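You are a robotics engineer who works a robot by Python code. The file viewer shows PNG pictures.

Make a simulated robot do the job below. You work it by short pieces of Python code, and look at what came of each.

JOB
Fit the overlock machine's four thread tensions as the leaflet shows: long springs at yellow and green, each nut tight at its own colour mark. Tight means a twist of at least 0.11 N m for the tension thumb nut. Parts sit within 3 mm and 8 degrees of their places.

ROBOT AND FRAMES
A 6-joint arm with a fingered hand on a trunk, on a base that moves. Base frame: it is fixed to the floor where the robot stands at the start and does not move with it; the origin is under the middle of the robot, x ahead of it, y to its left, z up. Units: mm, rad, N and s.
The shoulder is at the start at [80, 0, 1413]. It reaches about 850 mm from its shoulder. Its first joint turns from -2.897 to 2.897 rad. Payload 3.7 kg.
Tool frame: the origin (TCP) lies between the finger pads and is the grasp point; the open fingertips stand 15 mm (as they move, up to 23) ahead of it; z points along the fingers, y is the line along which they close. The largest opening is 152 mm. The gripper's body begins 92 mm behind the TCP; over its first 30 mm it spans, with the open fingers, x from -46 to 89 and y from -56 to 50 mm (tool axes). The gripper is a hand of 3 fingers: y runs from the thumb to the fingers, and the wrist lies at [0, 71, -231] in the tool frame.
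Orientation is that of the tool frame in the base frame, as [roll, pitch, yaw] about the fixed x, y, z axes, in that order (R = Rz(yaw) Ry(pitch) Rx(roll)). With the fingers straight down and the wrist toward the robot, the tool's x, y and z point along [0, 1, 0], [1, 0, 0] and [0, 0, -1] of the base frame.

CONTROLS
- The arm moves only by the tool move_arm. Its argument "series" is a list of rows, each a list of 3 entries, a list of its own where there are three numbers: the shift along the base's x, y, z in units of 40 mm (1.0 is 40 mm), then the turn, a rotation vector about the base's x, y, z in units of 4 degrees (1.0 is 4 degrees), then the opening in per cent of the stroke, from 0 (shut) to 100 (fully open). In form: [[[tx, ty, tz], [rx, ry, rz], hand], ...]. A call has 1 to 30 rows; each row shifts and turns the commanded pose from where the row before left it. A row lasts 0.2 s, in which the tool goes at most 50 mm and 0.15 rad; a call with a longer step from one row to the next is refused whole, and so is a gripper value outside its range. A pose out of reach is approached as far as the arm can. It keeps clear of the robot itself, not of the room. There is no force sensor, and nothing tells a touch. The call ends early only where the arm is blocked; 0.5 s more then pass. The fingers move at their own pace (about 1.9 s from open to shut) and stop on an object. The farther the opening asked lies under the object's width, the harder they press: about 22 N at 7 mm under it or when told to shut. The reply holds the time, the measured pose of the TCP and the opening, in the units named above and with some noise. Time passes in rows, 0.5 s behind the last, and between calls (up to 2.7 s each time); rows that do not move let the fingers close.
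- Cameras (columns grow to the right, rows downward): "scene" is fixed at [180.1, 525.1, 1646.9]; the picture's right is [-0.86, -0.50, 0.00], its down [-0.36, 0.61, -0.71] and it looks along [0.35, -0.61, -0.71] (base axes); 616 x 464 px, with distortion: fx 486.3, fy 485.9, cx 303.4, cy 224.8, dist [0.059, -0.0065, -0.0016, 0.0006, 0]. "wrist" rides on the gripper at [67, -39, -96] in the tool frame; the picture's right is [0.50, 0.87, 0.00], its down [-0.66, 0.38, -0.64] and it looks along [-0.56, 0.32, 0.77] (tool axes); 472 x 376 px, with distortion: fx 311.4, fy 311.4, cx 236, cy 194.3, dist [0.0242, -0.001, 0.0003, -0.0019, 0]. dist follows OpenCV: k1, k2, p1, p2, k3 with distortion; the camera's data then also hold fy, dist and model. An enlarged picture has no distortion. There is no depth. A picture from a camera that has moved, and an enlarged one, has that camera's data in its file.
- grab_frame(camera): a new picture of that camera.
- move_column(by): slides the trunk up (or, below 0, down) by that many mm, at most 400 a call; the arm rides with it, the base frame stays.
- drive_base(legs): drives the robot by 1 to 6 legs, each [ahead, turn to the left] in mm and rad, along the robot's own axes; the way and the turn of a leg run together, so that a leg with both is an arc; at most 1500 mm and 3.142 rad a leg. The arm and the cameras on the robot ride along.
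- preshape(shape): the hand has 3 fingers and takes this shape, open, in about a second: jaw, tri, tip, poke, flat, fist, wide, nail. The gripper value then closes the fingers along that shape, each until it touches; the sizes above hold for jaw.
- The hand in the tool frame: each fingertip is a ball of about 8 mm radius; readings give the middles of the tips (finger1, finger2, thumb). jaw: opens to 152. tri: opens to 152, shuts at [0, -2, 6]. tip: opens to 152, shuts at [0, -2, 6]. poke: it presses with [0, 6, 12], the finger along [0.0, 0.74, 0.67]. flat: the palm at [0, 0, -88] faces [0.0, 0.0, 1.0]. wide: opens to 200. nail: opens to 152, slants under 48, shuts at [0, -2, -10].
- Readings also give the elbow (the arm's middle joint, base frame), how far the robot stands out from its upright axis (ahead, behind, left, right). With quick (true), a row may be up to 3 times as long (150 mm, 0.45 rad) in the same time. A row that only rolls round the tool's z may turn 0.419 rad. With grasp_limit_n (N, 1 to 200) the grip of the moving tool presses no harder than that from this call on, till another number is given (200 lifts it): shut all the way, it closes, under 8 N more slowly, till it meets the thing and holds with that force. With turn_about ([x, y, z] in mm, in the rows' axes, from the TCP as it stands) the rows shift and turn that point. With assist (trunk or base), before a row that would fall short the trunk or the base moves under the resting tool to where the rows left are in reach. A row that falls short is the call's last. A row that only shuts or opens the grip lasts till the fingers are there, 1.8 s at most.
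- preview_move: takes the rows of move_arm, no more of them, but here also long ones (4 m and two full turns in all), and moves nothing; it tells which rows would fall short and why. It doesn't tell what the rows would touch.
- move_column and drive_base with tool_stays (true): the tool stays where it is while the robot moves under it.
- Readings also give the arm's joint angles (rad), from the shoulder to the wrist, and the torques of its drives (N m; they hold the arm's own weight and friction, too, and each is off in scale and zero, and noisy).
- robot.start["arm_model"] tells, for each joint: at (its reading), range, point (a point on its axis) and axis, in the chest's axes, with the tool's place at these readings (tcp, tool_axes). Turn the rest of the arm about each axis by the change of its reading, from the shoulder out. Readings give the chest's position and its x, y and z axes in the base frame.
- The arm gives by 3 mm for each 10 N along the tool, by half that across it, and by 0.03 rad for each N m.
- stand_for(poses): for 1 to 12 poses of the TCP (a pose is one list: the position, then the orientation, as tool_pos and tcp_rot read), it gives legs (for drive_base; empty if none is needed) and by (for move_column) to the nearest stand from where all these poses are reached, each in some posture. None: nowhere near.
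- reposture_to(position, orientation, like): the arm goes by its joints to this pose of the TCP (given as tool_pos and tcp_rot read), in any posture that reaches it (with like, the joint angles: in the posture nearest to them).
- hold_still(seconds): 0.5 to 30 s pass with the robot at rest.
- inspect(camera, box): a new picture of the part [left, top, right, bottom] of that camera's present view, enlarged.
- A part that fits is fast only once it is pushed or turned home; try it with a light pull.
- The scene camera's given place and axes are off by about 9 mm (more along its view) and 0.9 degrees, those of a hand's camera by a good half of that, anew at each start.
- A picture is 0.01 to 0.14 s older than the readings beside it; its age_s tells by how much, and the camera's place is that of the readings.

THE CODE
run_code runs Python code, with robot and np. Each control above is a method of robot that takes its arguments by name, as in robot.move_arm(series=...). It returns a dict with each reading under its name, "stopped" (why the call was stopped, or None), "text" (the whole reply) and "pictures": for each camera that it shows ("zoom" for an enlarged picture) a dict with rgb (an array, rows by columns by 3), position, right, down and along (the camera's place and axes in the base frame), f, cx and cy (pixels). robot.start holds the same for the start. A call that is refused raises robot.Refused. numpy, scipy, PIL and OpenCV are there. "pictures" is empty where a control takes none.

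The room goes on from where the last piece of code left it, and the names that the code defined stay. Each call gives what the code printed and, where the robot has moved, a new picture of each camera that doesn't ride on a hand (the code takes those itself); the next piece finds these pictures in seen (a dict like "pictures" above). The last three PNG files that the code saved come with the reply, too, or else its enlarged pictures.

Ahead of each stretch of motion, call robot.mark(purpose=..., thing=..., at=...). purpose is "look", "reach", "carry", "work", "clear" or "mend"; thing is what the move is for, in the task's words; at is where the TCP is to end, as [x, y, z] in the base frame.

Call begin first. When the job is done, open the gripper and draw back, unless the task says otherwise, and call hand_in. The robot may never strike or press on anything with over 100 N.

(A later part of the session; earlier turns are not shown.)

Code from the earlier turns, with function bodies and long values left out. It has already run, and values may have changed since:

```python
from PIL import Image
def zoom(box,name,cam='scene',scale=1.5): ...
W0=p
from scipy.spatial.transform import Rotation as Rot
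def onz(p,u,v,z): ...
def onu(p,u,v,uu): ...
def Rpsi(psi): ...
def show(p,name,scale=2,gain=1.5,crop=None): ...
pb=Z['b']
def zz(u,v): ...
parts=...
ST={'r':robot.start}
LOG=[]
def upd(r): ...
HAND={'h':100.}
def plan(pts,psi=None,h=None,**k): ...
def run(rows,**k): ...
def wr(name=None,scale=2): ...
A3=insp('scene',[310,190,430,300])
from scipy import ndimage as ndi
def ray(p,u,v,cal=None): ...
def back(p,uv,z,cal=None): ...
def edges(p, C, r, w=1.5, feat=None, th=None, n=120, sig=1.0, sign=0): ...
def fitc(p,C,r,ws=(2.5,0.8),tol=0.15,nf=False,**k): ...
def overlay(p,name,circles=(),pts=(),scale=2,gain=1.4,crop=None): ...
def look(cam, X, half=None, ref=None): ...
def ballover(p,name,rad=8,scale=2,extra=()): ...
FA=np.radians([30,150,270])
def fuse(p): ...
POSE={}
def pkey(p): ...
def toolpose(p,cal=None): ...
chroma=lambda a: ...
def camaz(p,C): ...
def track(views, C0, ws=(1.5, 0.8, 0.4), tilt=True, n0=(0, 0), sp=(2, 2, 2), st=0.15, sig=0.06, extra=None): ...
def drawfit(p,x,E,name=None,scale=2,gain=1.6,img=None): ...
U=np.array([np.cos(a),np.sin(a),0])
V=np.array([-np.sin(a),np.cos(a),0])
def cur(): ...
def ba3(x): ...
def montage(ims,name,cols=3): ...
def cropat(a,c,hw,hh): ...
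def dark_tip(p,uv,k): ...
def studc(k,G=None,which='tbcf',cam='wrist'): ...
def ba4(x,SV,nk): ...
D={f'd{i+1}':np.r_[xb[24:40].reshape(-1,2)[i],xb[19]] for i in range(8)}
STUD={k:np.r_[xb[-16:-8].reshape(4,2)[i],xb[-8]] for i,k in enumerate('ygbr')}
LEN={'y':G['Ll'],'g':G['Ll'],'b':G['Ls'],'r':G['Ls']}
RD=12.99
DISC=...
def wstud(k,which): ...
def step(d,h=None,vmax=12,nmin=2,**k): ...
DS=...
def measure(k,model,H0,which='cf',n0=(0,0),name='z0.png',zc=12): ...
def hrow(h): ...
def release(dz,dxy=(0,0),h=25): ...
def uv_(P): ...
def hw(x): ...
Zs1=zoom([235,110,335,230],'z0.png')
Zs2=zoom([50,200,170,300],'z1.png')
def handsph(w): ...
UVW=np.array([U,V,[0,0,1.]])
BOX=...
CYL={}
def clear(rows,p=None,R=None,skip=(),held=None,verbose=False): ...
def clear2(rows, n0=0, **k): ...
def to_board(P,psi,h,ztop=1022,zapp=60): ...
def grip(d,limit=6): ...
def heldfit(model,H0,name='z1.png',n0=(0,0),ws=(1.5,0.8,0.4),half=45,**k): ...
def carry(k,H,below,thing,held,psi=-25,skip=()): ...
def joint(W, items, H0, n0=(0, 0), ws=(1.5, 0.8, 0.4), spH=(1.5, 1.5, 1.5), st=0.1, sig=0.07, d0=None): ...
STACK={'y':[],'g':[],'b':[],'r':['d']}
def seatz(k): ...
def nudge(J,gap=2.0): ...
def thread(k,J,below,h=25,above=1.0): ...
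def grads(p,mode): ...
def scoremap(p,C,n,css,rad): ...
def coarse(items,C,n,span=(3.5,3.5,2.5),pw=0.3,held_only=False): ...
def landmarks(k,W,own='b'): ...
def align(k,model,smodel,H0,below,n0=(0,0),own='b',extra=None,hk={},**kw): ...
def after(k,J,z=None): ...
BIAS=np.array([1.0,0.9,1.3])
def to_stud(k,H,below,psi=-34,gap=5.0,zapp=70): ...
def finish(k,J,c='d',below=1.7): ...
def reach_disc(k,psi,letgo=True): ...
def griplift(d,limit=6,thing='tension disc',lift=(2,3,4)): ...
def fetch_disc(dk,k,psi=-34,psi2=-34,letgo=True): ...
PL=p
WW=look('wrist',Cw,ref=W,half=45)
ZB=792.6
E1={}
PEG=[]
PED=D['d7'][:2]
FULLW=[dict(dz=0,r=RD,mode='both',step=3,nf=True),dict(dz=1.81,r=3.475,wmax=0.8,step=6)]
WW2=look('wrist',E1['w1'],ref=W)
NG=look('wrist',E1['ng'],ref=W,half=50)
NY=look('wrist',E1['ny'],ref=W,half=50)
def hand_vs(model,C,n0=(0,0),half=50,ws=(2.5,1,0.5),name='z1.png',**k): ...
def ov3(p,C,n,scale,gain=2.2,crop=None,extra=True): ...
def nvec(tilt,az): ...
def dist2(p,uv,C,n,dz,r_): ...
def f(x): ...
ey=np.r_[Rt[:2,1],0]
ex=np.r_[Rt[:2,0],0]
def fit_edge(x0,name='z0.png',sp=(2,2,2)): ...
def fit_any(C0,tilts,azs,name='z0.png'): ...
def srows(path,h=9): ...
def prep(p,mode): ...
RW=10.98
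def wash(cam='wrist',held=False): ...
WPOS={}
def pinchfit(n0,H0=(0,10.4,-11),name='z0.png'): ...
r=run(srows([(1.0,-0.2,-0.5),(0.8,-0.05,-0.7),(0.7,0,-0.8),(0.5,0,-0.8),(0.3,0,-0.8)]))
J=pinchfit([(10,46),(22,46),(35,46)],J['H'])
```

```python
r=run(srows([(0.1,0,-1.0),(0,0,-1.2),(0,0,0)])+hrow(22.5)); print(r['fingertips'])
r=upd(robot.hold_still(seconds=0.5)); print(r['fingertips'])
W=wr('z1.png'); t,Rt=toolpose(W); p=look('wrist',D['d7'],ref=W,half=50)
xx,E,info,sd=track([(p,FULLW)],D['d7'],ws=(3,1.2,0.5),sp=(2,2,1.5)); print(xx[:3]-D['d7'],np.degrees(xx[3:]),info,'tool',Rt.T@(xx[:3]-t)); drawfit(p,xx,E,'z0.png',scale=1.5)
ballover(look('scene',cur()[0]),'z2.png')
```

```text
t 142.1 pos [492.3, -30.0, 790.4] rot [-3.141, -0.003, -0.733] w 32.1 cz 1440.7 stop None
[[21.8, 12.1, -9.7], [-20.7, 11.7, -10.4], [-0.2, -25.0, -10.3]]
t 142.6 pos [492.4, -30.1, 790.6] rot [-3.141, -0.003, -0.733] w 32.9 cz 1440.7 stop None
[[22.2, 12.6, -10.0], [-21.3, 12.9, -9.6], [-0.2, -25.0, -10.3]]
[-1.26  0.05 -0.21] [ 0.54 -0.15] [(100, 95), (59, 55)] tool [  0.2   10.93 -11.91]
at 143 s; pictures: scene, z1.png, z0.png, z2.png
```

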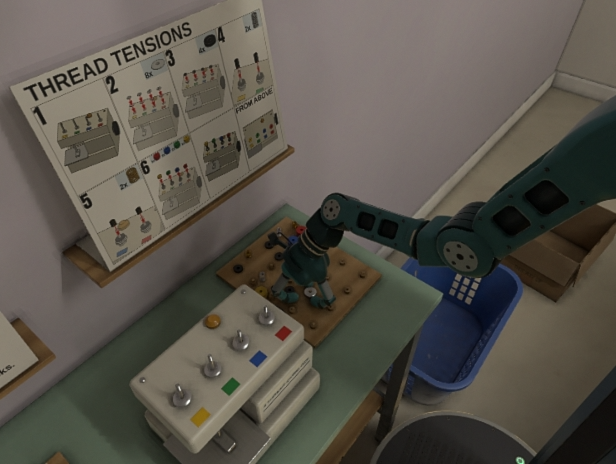

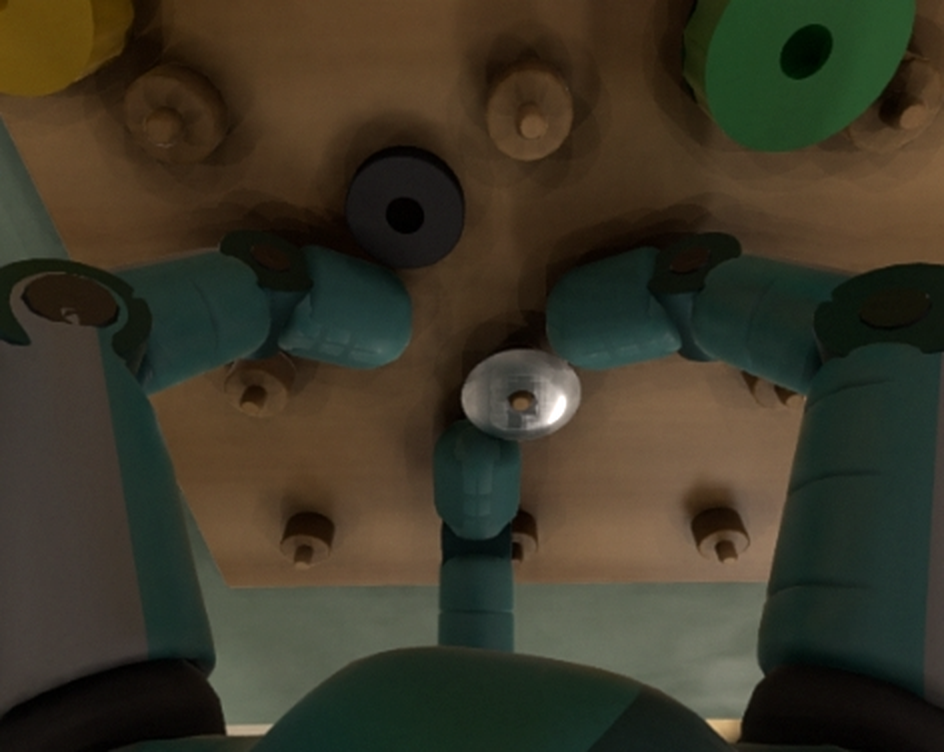

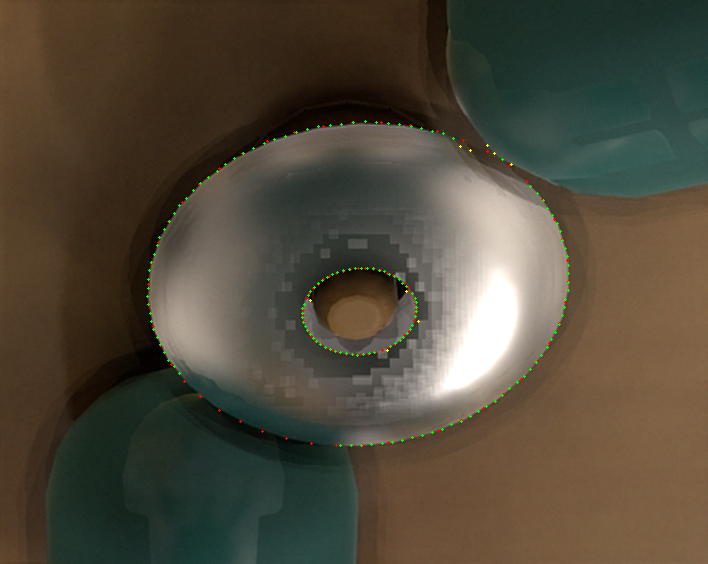

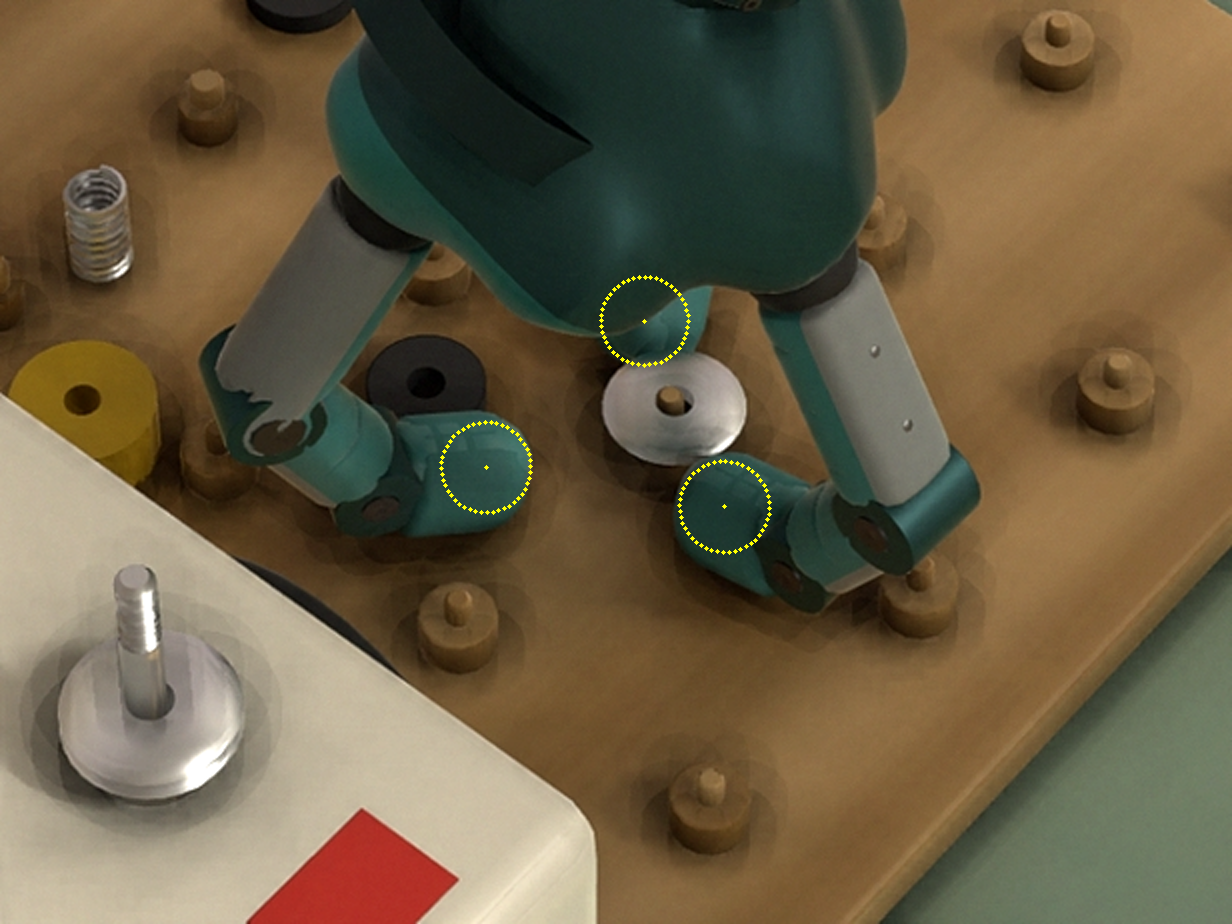

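```python
_jaw=handsph
def handsph(w):
    if ST['r']['shape']!='nail' or w>60: return _jaw(w)
    S=[]
    for a in FA:
        e=np.array([np.cos(a),np.sin(a),0]); ez=np.array([0,0,1.]); rho=w/2+10
        kn=e*(58+0.22*w)+ez*-42; dj=e*(rho+14)+ez*-11; b=e*36+ez*-90
        S+=[(e*rho+ez*-10,9.5),((e*rho+ez*-10+dj)/2,10),(dj,10),((dj+kn)/2,9.5),(kn,11),((kn+b)/2,11),(e*32+ez*-108,22)]
    S+=[(np.array([0,0,-120.]),42),(np.array([80,-46,-112.]),22),(np.array([0,30,-180.]),40),(np.array([0,71,-231.]),55)]
    return np.array([s[0] for s in S]),np.array([s[1] for s in S])
for k in D: CYL['p'+k]=(D[k][0],D[k][1],7.2,801); CYL['q'+k]=(D[k][0],D[k][1],2.7,806)
for i,Q in enumerate(PEG): CYL[f'peg{i}']=(Q[0]+0.5,Q[1]-0.5,7.2 if i<4 else 5.5,801); CYL[f'pin{i}']=(Q[0]+0.5,Q[1]-0.5,2.7 if i<4 else 3.5,808)
for k in WPOS: CYL[k]=(WPOS[k][0],WPOS[k][1],11,797.6)
for k in E1:
    if k[0]=='n': CYL[k]=(E1[k][0],E1[k][1],14.5,809)
    if k[0] in 'LS': CYL[k]=(E1[k][0],E1[k][1],6,816 if k[0]=='L' else 810)
t,Rt=cur(); tgt=xx[:3]+[0,0,-10.4]
for psi in (-22,-26,-30,-34):
    rows=plan([tgt],psi=psi,vmax=4,rotspan=(0.3,1)); print(psi,len(rows),clear(rows,skip=('pd7','qd7')))
```

```text
-22 5 {'pd3': 0.2, 'pd8': 2.2, 'qd3': 2.6, 'w1': 3.6, 'qd8': 5.6}
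-26 5 {'pd3': -0.1, 'qd3': 2.6, 'w1': 3.6, 'pd8': 3.9, 'qd8': 7.8}
-30 4 {'pd3': -0.5, 'qd3': 2.6, 'w1': 3.5, 'pd8': 6.0, 'qd8': 10.3}
-34 4 {'pd3': -1.2, 'qd3': 2.7, 'w1': 3.5, 'pd8': 8.3, 'qd8': 12.7}
at 143 s; pictures: none, as the robot has not moved
```

```python
def swing(dpsi,n=5):
    off=t-tgt; P=[t]; rows=[]
    for i in range(1,n+1):
        f=i/n; fr=min(1,f*1.6); o=Rot.from_euler('z',dpsi*fr,degrees=True).apply(off)*(1-f); o[2]=off[2]*(1-min(1,2*f)); P.append(tgt+o)
        rows.append([list((P[-1]-P[-2])/40),[0,0,dpsi*(fr-min(1,(i-1)/n*1.6))/4],HAND['h']])
    return rows
for dpsi in (14,17,20): print(dpsi,clear(swing(dpsi),skip=('pd7','qd7')))
robot.mark(purpose='reach',thing='tension disc',at=[float(v) for v in tgt])
r=run(swing(17)); print(r['fingertips'])
W=wr(); t,Rt=toolpose(W); p=look('wrist',D['d7'],ref=W,half=50)
xx,E,info,sd=track([(p,FULLW)],D['d7'],ws=(3,1.2,0.5),sp=(2,2,1.5),tilt=False); H=Rt.T@(xx[:3]-t); print(info,'tool',H); drawfit(p,xx,E,'z0.png',scale=1.5)
```

```text
14 {'pd3': 0.2, 'pd8': 2.5, 'qd3': 2.9, 'w1': 4.5, 'qd8': 6.8}
17 {'pd3': 0.4, 'pd8': 0.7, 'qd3': 2.8, 'w1': 4.6, 'qd8': 5.0}
20 {'pd8': -0.9, 'pd3': 0.5, 'qd3': 2.7, 'qd8': 3.3, 'w1': 4.8}
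t 144.0 pos [484.6, -39.1, 792.3] rot [-3.136, -0.002, -0.443] w 32.9 cz 1440.7 stop None
[[22.2, 12.6, -10.0], [-21.3, 12.9, -9.6], [-0.2, -25.0, -10.3]]
[(114, 110), (55, 48)] tool [  0.03  -0.08 -10.32]
at 144 s; pictures: scene, z0.png
```

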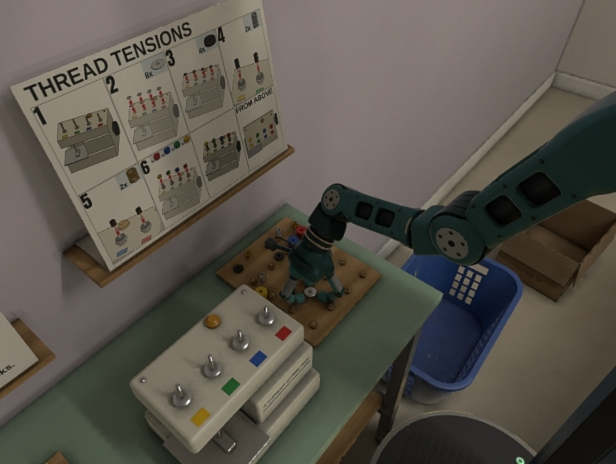

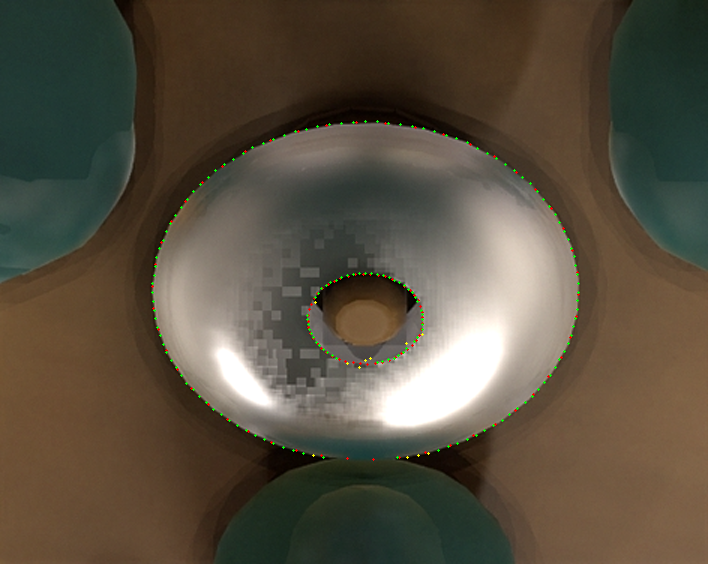

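```python
r=run(hrow(0)*5+[[[0,0,z/40],[0,0,0],0] for z in (2,3,4)],grasp_limit_n=6); print(r['fingertips'])
H,xh,_=heldfit(DISC,[0,0,-10.3],sp=(1,1,1.5))
show(look('scene',cur()[0]),'z0.png',gain=1.8)
```

```text
t 146.5 pos [484.5, -39.0, 801.1] rot [-3.136, -0.002, -0.443] w 21.3 cz 1440.7 stop None
[[15.4, 9.4, -10.6], [-15.9, 9.4, -10.2], [-0.1, -19.7, -10.7]]
 held: tool [  0.1   -0.02 -10.72] tilt [-0.09 -0.4 ] [(84, 84), (87, 78), (26, 26)]
at 147 s; pictures: scene, z1.png, z0.png
```

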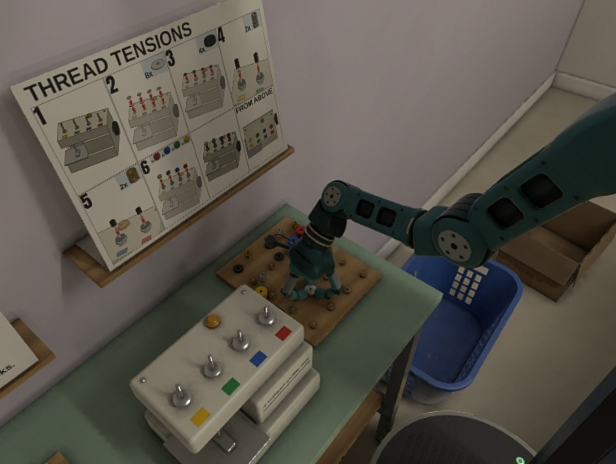

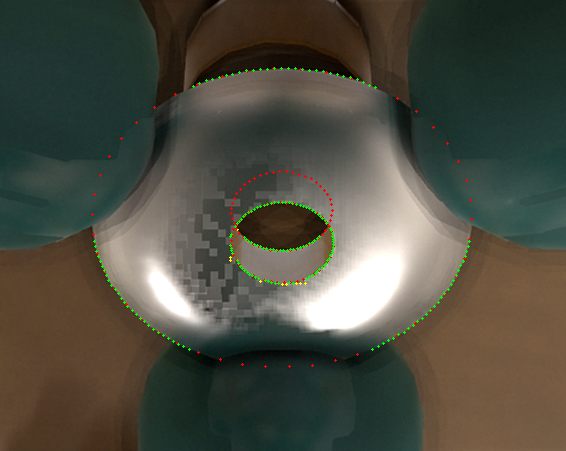

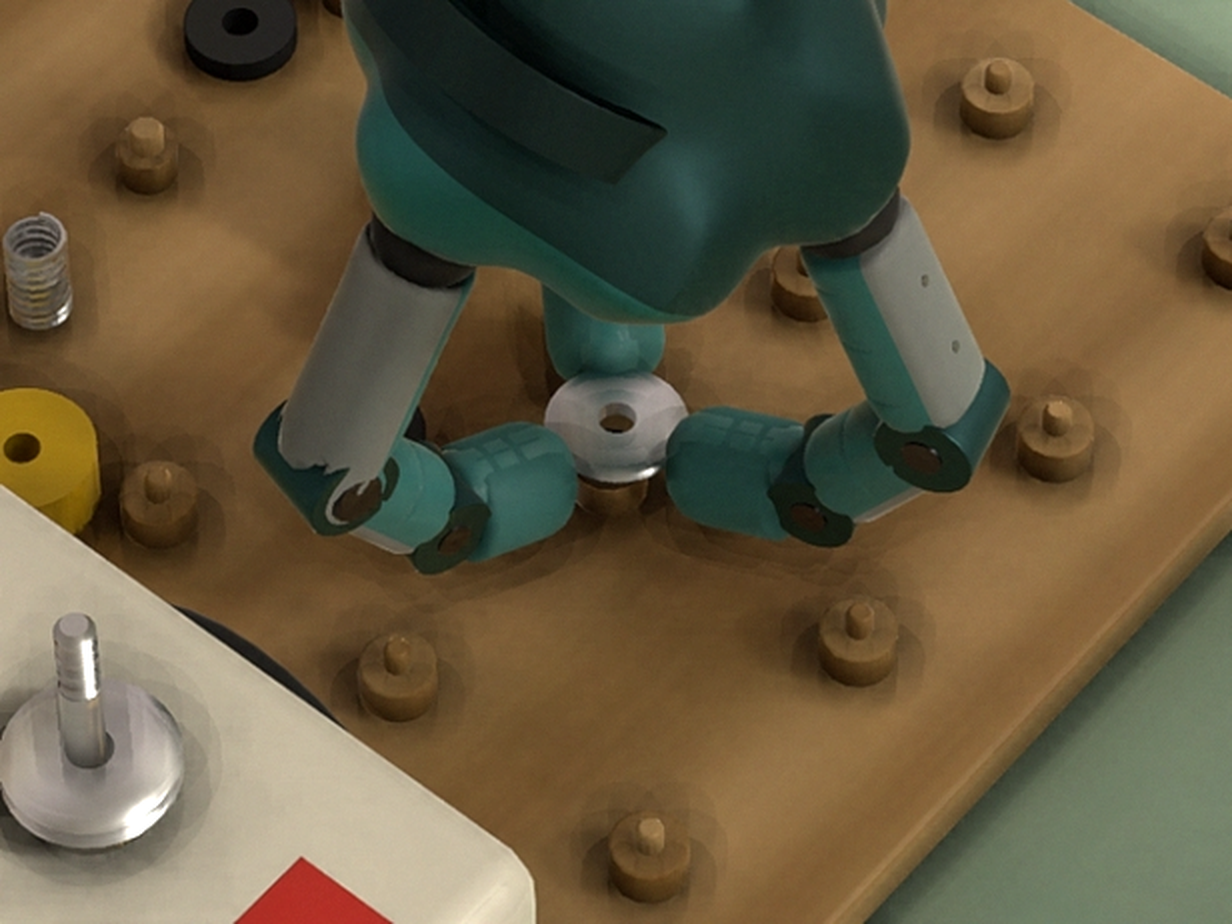

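```python
def tipdepth(): return 0.5 if ST['r']['shape']=='nail' else 14.5
def thread(k,J,below,above=1.0,zmin=None):
    o=J['off']; bottom=(J['C']-J['n']*below)[2]; tz=cur()[0][2]
    dz=max(seatz(k)+above-bottom,(951.5+tipdepth()+1.0)-tz)
    d1=min(0,o[2]+1.2)
    rows=step([o[0],o[1],d1],nmin=1 if np.hypot(o[0],o[1])<0.8 else 2)
    if np.hypot(o[0],o[1])>0.8: rows+=hrow(HAND['h'])
    rem=dz-d1
    rows+=[[[0,0,-2/40],[0,0,0],HAND['h']],[[0,0,-4/40],[0,0,0],HAND['h']]]+step([0,0,rem+6],vmax=10)
    c=clear(rows,skip=('stud'+k,),held=(12,-20)); c.pop('head',None)
    print(' lower by',round(dz,1),'ends',round(bottom+dz-seatz(k),1),'over the seat',c); assert min(c.values())>2
    return run(rows)
def to_stud(k,H,below,psi=-38,gap=5.0,zapp=70):
    p0=cur()[0]; T=STUD[k]+[0,0,LEN[k]+gap+below]-Rpsi(psi)@H-BIAS
    ztop=max(T[2]+16,(1026 if k=='r' else 1030 if k=='b' else 1036)-14.5+tipdepth())
    edge=U*(0.5*(p0@U+T@U))+V*max(110,min(p0@V,120)); edge[2]=ztop
    pts=[p0+[0,0,zapp+(90 if p0@V>40 else 0)],edge,np.r_[T[:2],ztop],T]
    return plan(pts,psi=psi,blend=60,rotspan=(0.25,0.85)),T
r=carry('g',H,1.7,'tension disc',(13,-9),psi=-38); assert 16<r['gripper_width']<27
J=align('g',DISC,DS,H,1.7); print(J['sd'][:3])
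```

```text
{'study': 20.1, 'qd7': 21.6, 'qd3': 22.2, 'studb': 22.9, 'pd7': 23.5}
t 150.0 pos [486.7, 266.2, 996.8] rot [3.134, 0.002, -0.659] w 21.5 cz 1440.7 stop None
 held [ -0.07  -0.02 -10.63] tilt [-0.87  0.82] coarse [0.84 0.84 0.3 ] pose fix [0.84 0.85 0.31 0.06 0.1  0.  ] 
  [('wh', 81, 81), ('wh', 90, 90), ('wh', 25, 20), ('sh', 26, 26), ('sh', 15, 13), ('sh', 13, 13), ('wb', 17, 17), ('wt', 0, 0), ('wb', 0, 0)] 
  to tip [ 0.61  0.41 -4.66] quality 0.96
[0.16 0.05 0.26]
at 150 s; pictures: scene, z0.png
```

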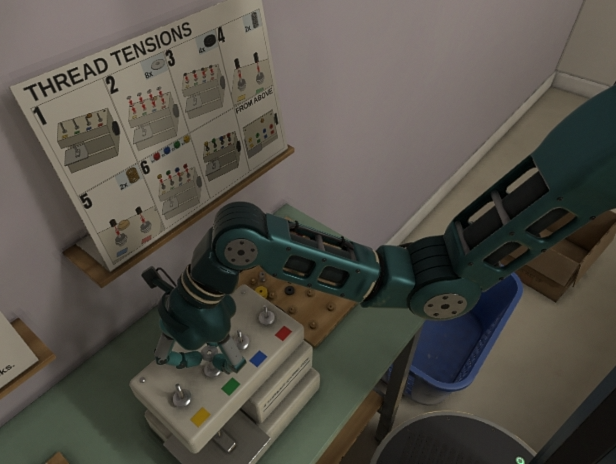

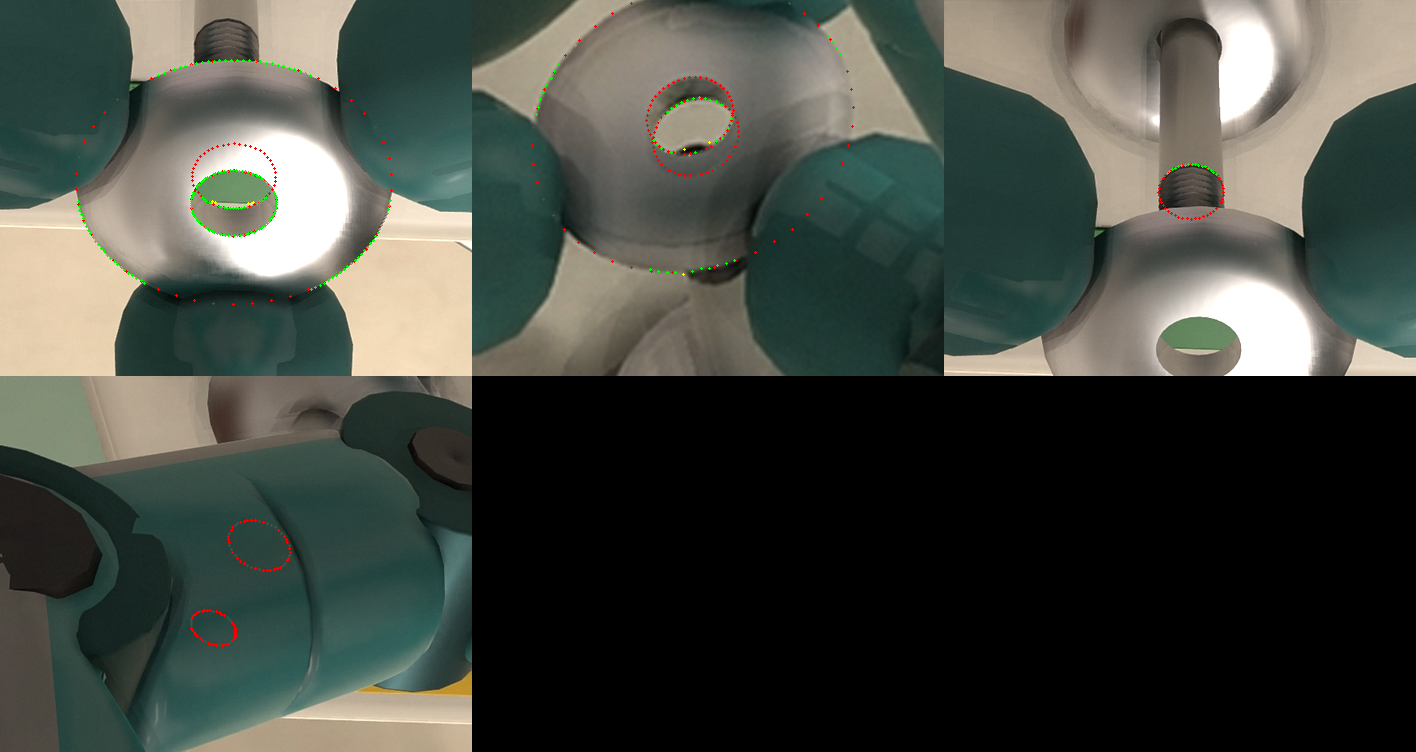

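```python
finish('g',J)
robot.mark(purpose='clear',thing='tension disc',at=[float(v) for v in cur()[0]]); run(hrow(21))
print(STACK)
def standclear(P,psi,w,skip=(),shape=None):
    S,rad=handsph(w) if shape!='jaw' else _jaw(w); X=np.array(P)+S@Rpsi(psi).T; Y=X@UVW.T; out={}
    for n,(lo,hi) in BOX.items(): out[n]=(np.linalg.norm(np.maximum(0,np.maximum(np.array(lo)-Y,Y-np.array(hi))),axis=1)-rad).min()
    for n,(cx,cy,cr,zt) in CYL.items():
        if n not in skip: out[n]=(np.hypot(np.maximum(0,np.hypot(X[:,0]-cx,X[:,1]-cy)-cr),np.maximum(0,X[:,2]-zt))-rad).min()
    return out
def scan(k,P,w,shape,skip=(),rng=range(-150,21,10),nos=('shelf','leaflet','wall')):
    s=''
    for psi in rng:
        o=standclear(P,psi,w,(k,)+tuple(skip),shape); m=min((v,n) for n,v in o.items() if n not in nos); s+=f'{psi}:{m[0]:.0f}{m[1]} '
    print(k,shape,s)
for k in WPOS:
    scan(k,np.r_[WPOS[k][:2],790.6],30,'nail'); scan(k,np.r_[WPOS[k][:2],807],30,'jaw')
```

```text
lower by -43.7 ends 1.0 over the seat {'study': 15.4, 'knob': 18.2, 'studb': 19.7, 'body': 41.4}
t 152.1 pos [488.5, 267.2, 954.4] rot [3.14, 0.001, -0.659] w 22.0 cz 1440.0 stop None
 TCP [488.62 267.14 954.55] w 22.0
t 153.4 pos [488.5, 268.0, 953.2] rot [3.138, 0.003, -0.659] w 30.6 cz 1440.5 stop None
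{'y': ['d', 'd'], 'g': ['d', 'd'], 'b': ['d', 'd'], 'r': ['d', 'd']}
w1 nail -150:-10peg2 -140:-10peg2 -130:-9pd7 -120:-6pd7 -110:0pd7 -100:3pd8 -90:-1pd8 -80:-2pd8 -70:0peg2 -60:-4peg2 -50:-8peg2 -40:-10peg2 -30:-10peg2 -20:-10peg2 -10:-9pd7 0:-6pd7 10:0pd7 20:3pd8 
w1 jaw -150:-10pin2 -140:-8peg2 -130:-7peg2 -120:-3peg2 -110:1peg2 -100:5peg2 -90:5qd8 -80:4peg2 -70:-0peg2 -60:-4peg2 -50:-8peg2 -40:-9pin2 -30:-10pin2 -20:-8peg2 -10:-7peg2 0:-3peg2 10:1peg2 20:5peg2 
w2 nail -150:-7ng -140:-2ng -130:-6w3 -120:-10pin6 -110:-10pin6 -100:-10peg5 -90:-10peg5 -80:-10nb -70:-10nb -60:-10nb -50:-6ng -40:-8ng -30:-7ng -20:-2ng -10:-6w3 0:-10pin6 10:-10pin6 20:-10peg5 
w2 jaw -150:-4ng -140:-1ng -130:-2peg5 -120:-6peg5 -110:-8peg5 -100:-10pin5 -90:-10pin5 -80:-7peg5 -70:-5nb -60:-5nb -50:-4ng -40:-5ng -30:-4ng -20:-1ng -10:-2peg5 0:-6peg5 10:-8peg5 20:-10pin5 
w3 nail -150:-2S1 -140:-2S1 -130:-3nb -120:-6nb -110:-5nb -100:-1nb -90:1L2 -80:-5L2 -70:-10L2 -60:-10L2 -50:-6w2 -40:-6w2 -30:-2S1 -20:-2S1 -10:-3nb 0:-6nb 10:-5nb 20:-1nb 
w3 jaw -150:3pin5 -140:2nb -130:-2nb -120:-4nb -110:-3nb -100:-0nb -90:0L2 -80:-6L2 -70:-11L2 -60:-11L2 -50:-7L2 -40:0L2 -30:3pin5 -20:2nb -10:-2nb 0:-4nb 10:-3nb 20:-0nb 
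w4 nail -150:-2L1 -140:1L1 -130:9L1 -120:13pin6 -110:15pin6 -100:13S1 -90:7S1 -80:0S1 -70:-6S1 -60:-10S1 -50:-8S1 -40:-2S1 -30:-2L1 -20:1L1 -10:9L1 0:13pin6 10:15pin6 20:13S1 
w4 jaw -150:4S1 -140:9L1 -130:14L1 -120:20L1 -110:18S1 -100:13S1 -90:7S1 -80:1S1 -70:-5S1 -60:-6S1 -50:-6S1 -40:-2S1 -30:4S1 -20:9L1 -10:14L1 0:20L1 10:18S1 20:13S1
at 153 s; pictures: scene, z1.png
```

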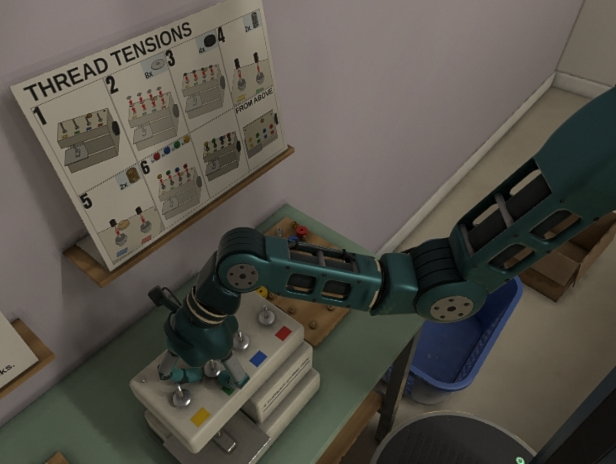

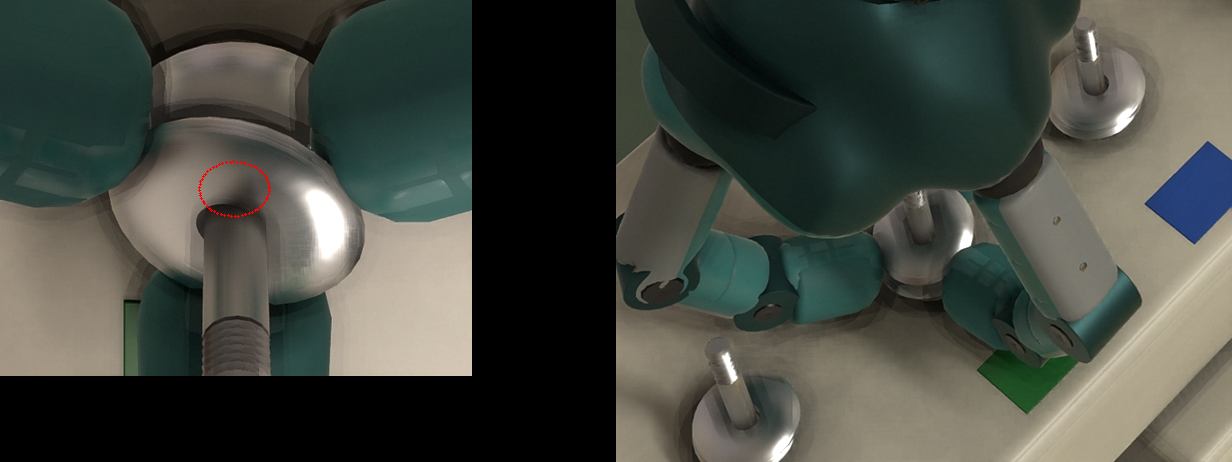

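```python
print(LOG[-2]['fingertips'],LOG[-1]['fingertips'],LOG[-2]['joint torques'],LOG[-3]['joint torques'])
W=wr(); p=look('wrist',STUD['g']+[0,0,8],ref=W,half=60); overlay(p,'z0.png',[(STUD['g']+[0,0,1.75],RD),(STUD['g']+[0,0,5.25],RD)],scale=2)
p=look('scene',STUD['g']+[0,0,8]); overlay(p,'z1.png',[(STUD['g']+[0,0,5.25],RD),(STUD['b']+[0,0,5.25],RD),(STUD['y']+[0,0,5.25],RD)],scale=2)
```

```text
[[14.3, 8.9, -12.2], [-15.9, 9.4, -10.2], [-0.1, -19.7, -10.7]] [[20.1, 12.5, -9.8], [-19.8, 12.2, -9.6], [0.5, -25.1, -9.9]] [0.07, 10.55, 1.42, 4.5, 0.27, 0.29, 0.1] [0.81, 12.48, 1.53, 5.98, 0.32, 0.53, 0.0]
at 153 s; pictures: z0.png, z1.png
```

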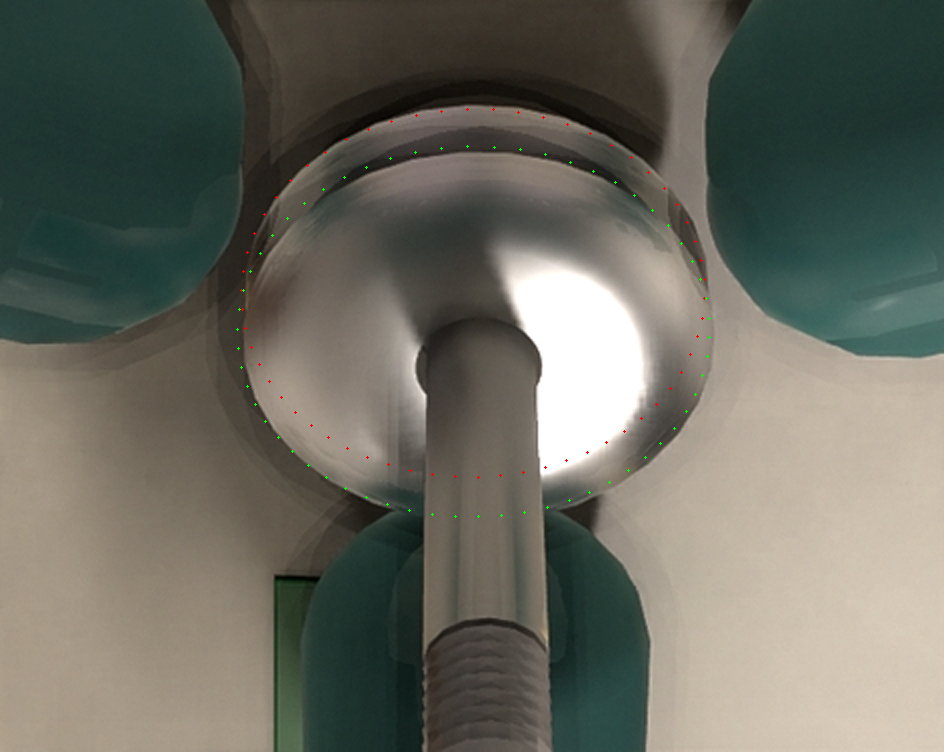

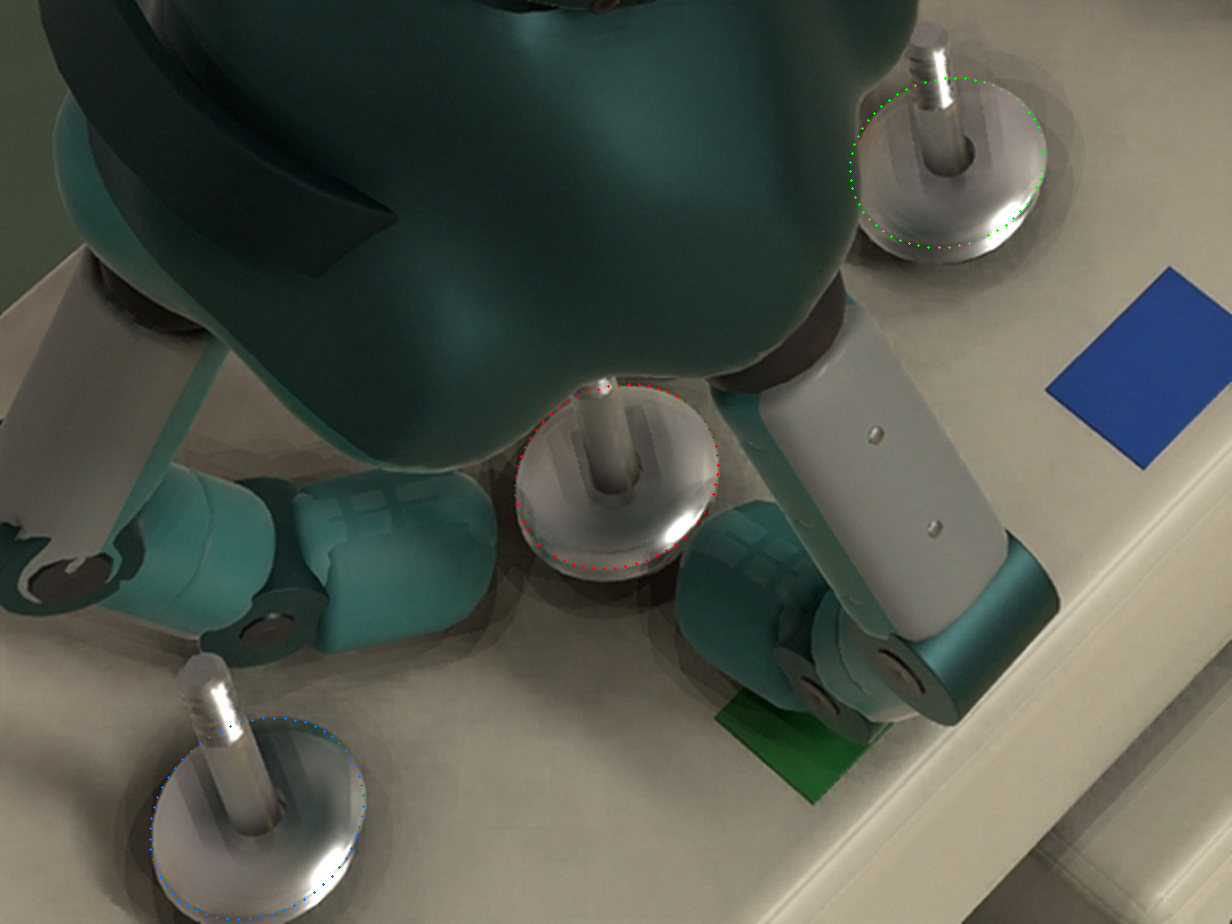

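```python
Zk=zoom([440,60,616,200],'z0.png',scale=2)
Image.fromarray(W0['rgb']).crop((250,0,472,120)).resize((1332,720),Image.LANCZOS).save('z1.png')
show(A3,'z2.png',2,1.2)
```

```text
at 153 s; pictures: z0.png, z1.png, z2.png
```

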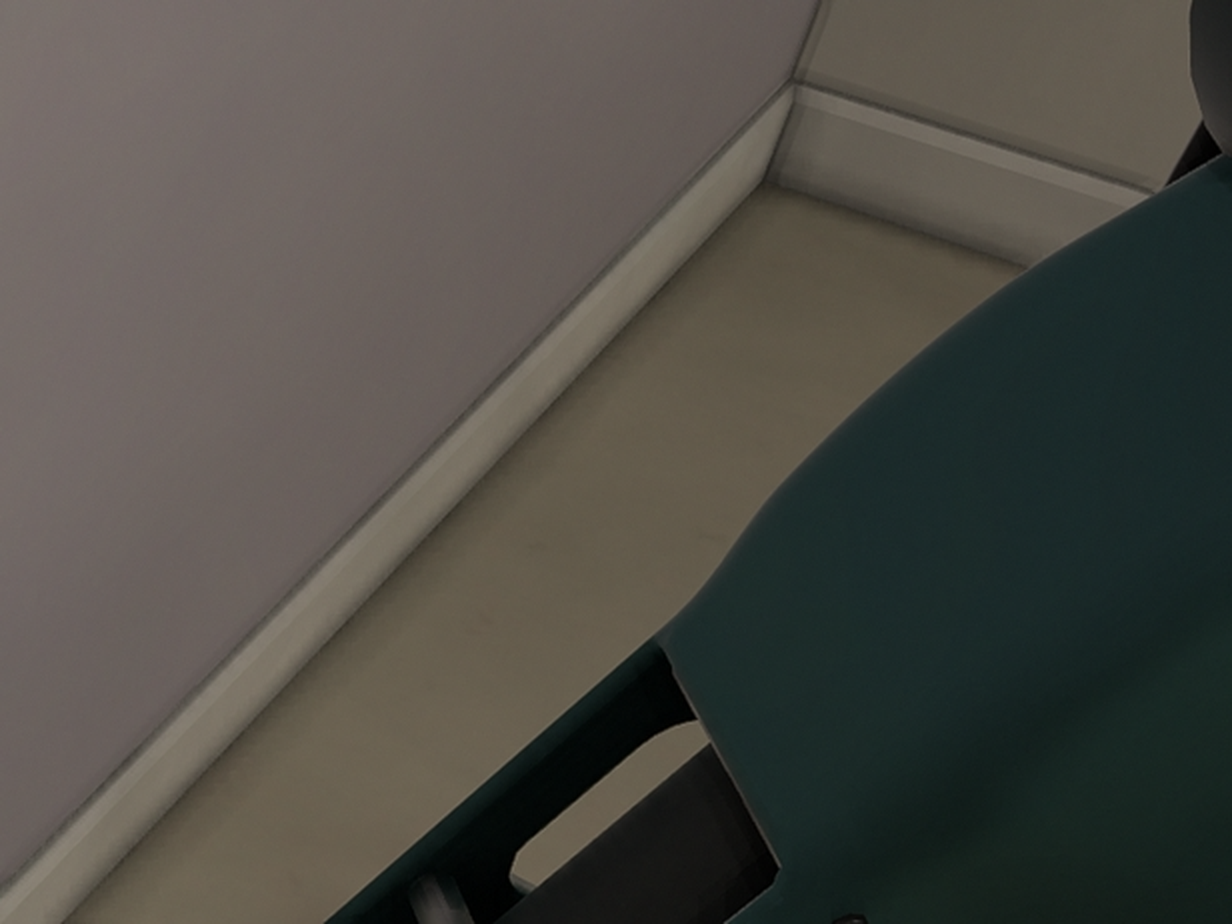

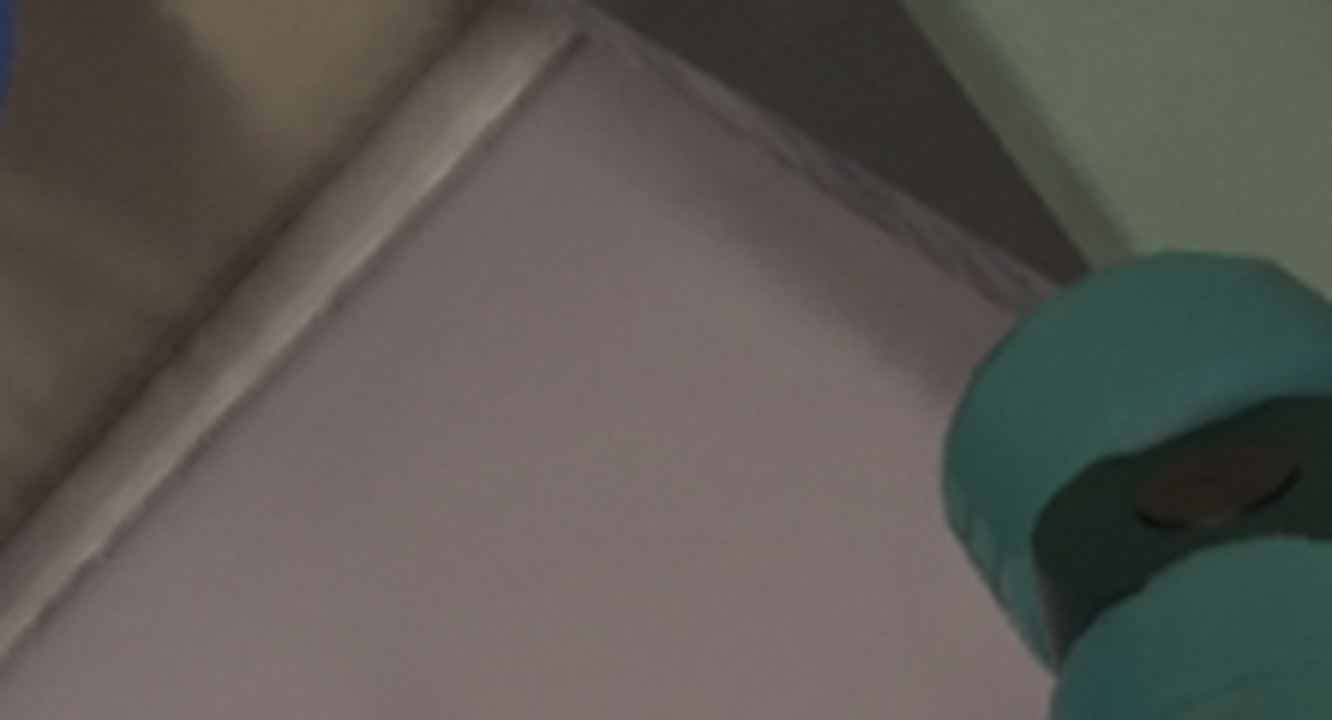

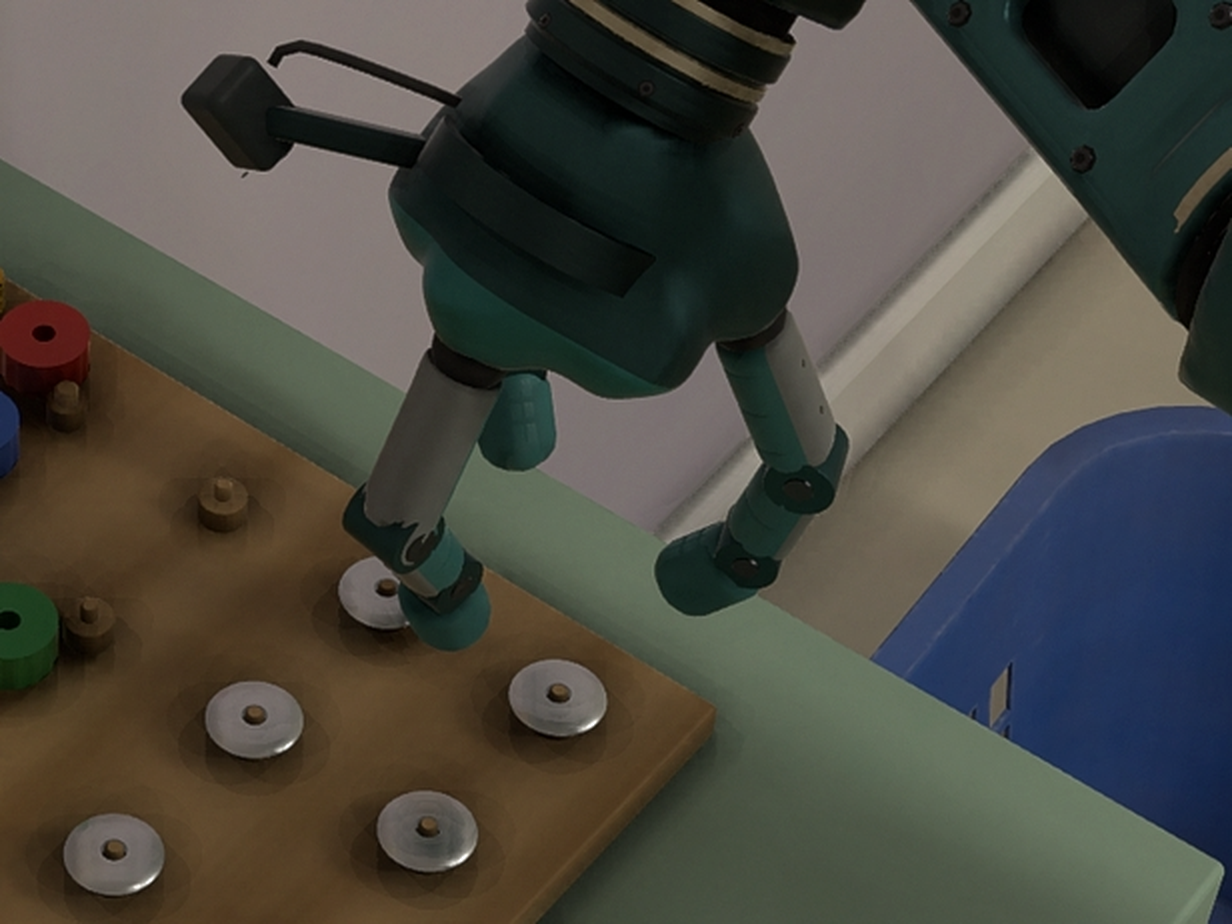

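```python
print('foot',uv_(onz(Zk,765/2,183/2,0)),uv_(onz(Zk,65/2,922/2,0)),uv_(onz(A3,1085/2,222/2,0)),uv_(onz(W0,250+480/6,5/6,0)),uv_(onz(W0,250,545/6,0)))
for z in (80,100,120): print('top',z,uv_(onz(Zk,792/2,80/2,z)),uv_(onz(Zk,0,886/2,z)),uv_(onz(A3,660/2,535/2,z)),uv_(onz(W0,250+583/6,38/6,z)),uv_(onz(W0,250,657/6,z)))
for uw in (725,735,745):
    Q=onu(Zs2,*zz(137,362),uw); z=Q[2]; F=onz(Zs2,*zz(392,578),z); o,d=ray(Zs2,*zz(403,608)); B=onu(Zs2,*zz(403,608),F@U)
    print(uw,uv_(Q),'front top',uv_(F),'bottom',uv_(B),'right end',uv_(onz(Zs1,*zz(517,216),z)),'leaflet foot',uv_(onz(Zs2,*zz(458,495),z)))
montage([overlay(NG,None,scale=1.5,gain=2),overlay(NY,None,scale=1.5,gain=2)],'z0.png',2)
PB1=look('scene',[610,-160,800]); show(PB1,'z1.png')
```

```text
foot [  738.22 -2697.7      0.  ] [  728.6  -1279.08     0.  ] [  728.14 -1129.67     0.  ] [ 720.08 -135.25    0.  ] [ 723.32 -474.78    0.  ]
top 80 [  761.28 -2753.62    80.  ] [  752.57 -1194.53    80.  ] [ 744.88 -706.29   80.  ] [ 741.4  -118.28   80.  ] [ 741.81 -498.98   80.  ]
top 100 [  752.63 -2711.56   100.  ] [  744.03 -1172.34   100.  ] [ 736.44 -690.32  100.  ] [ 734.71 -119.95  100.  ] [ 735.12 -492.71  100.  ]
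top 120 [  743.98 -2669.5    120.  ] [  735.49 -1150.14   120.  ] [ 728.   -674.34  120.  ] [ 728.03 -121.62  120.  ] [ 728.42 -486.43  120.  ]
725 [ 725.    395.55 1050.91] front top [ 623.1   393.38 1050.91] bottom [ 623.1   394.01 1040.64] right end [ 626.72  -64.77 1050.91] leaflet foot [ 632.35  369.99 1050.91]
735 [ 735.    393.19 1041.6 ] front top [ 631.51  390.99 1041.6 ] bottom [ 631.51  391.63 1031.16] right end [ 635.19  -74.29 1041.6 ] leaflet foot [ 640.91  367.23 1041.6 ]
745 [ 745.    390.84 1032.28] front top [ 639.92  388.6  1032.28] bottom [ 639.92  389.25 1021.69] right end [ 643.66  -83.81 1032.28] leaflet foot [ 649.47  364.48 1032.28]
at 153 s; pictures: z0.png, z1.png
```

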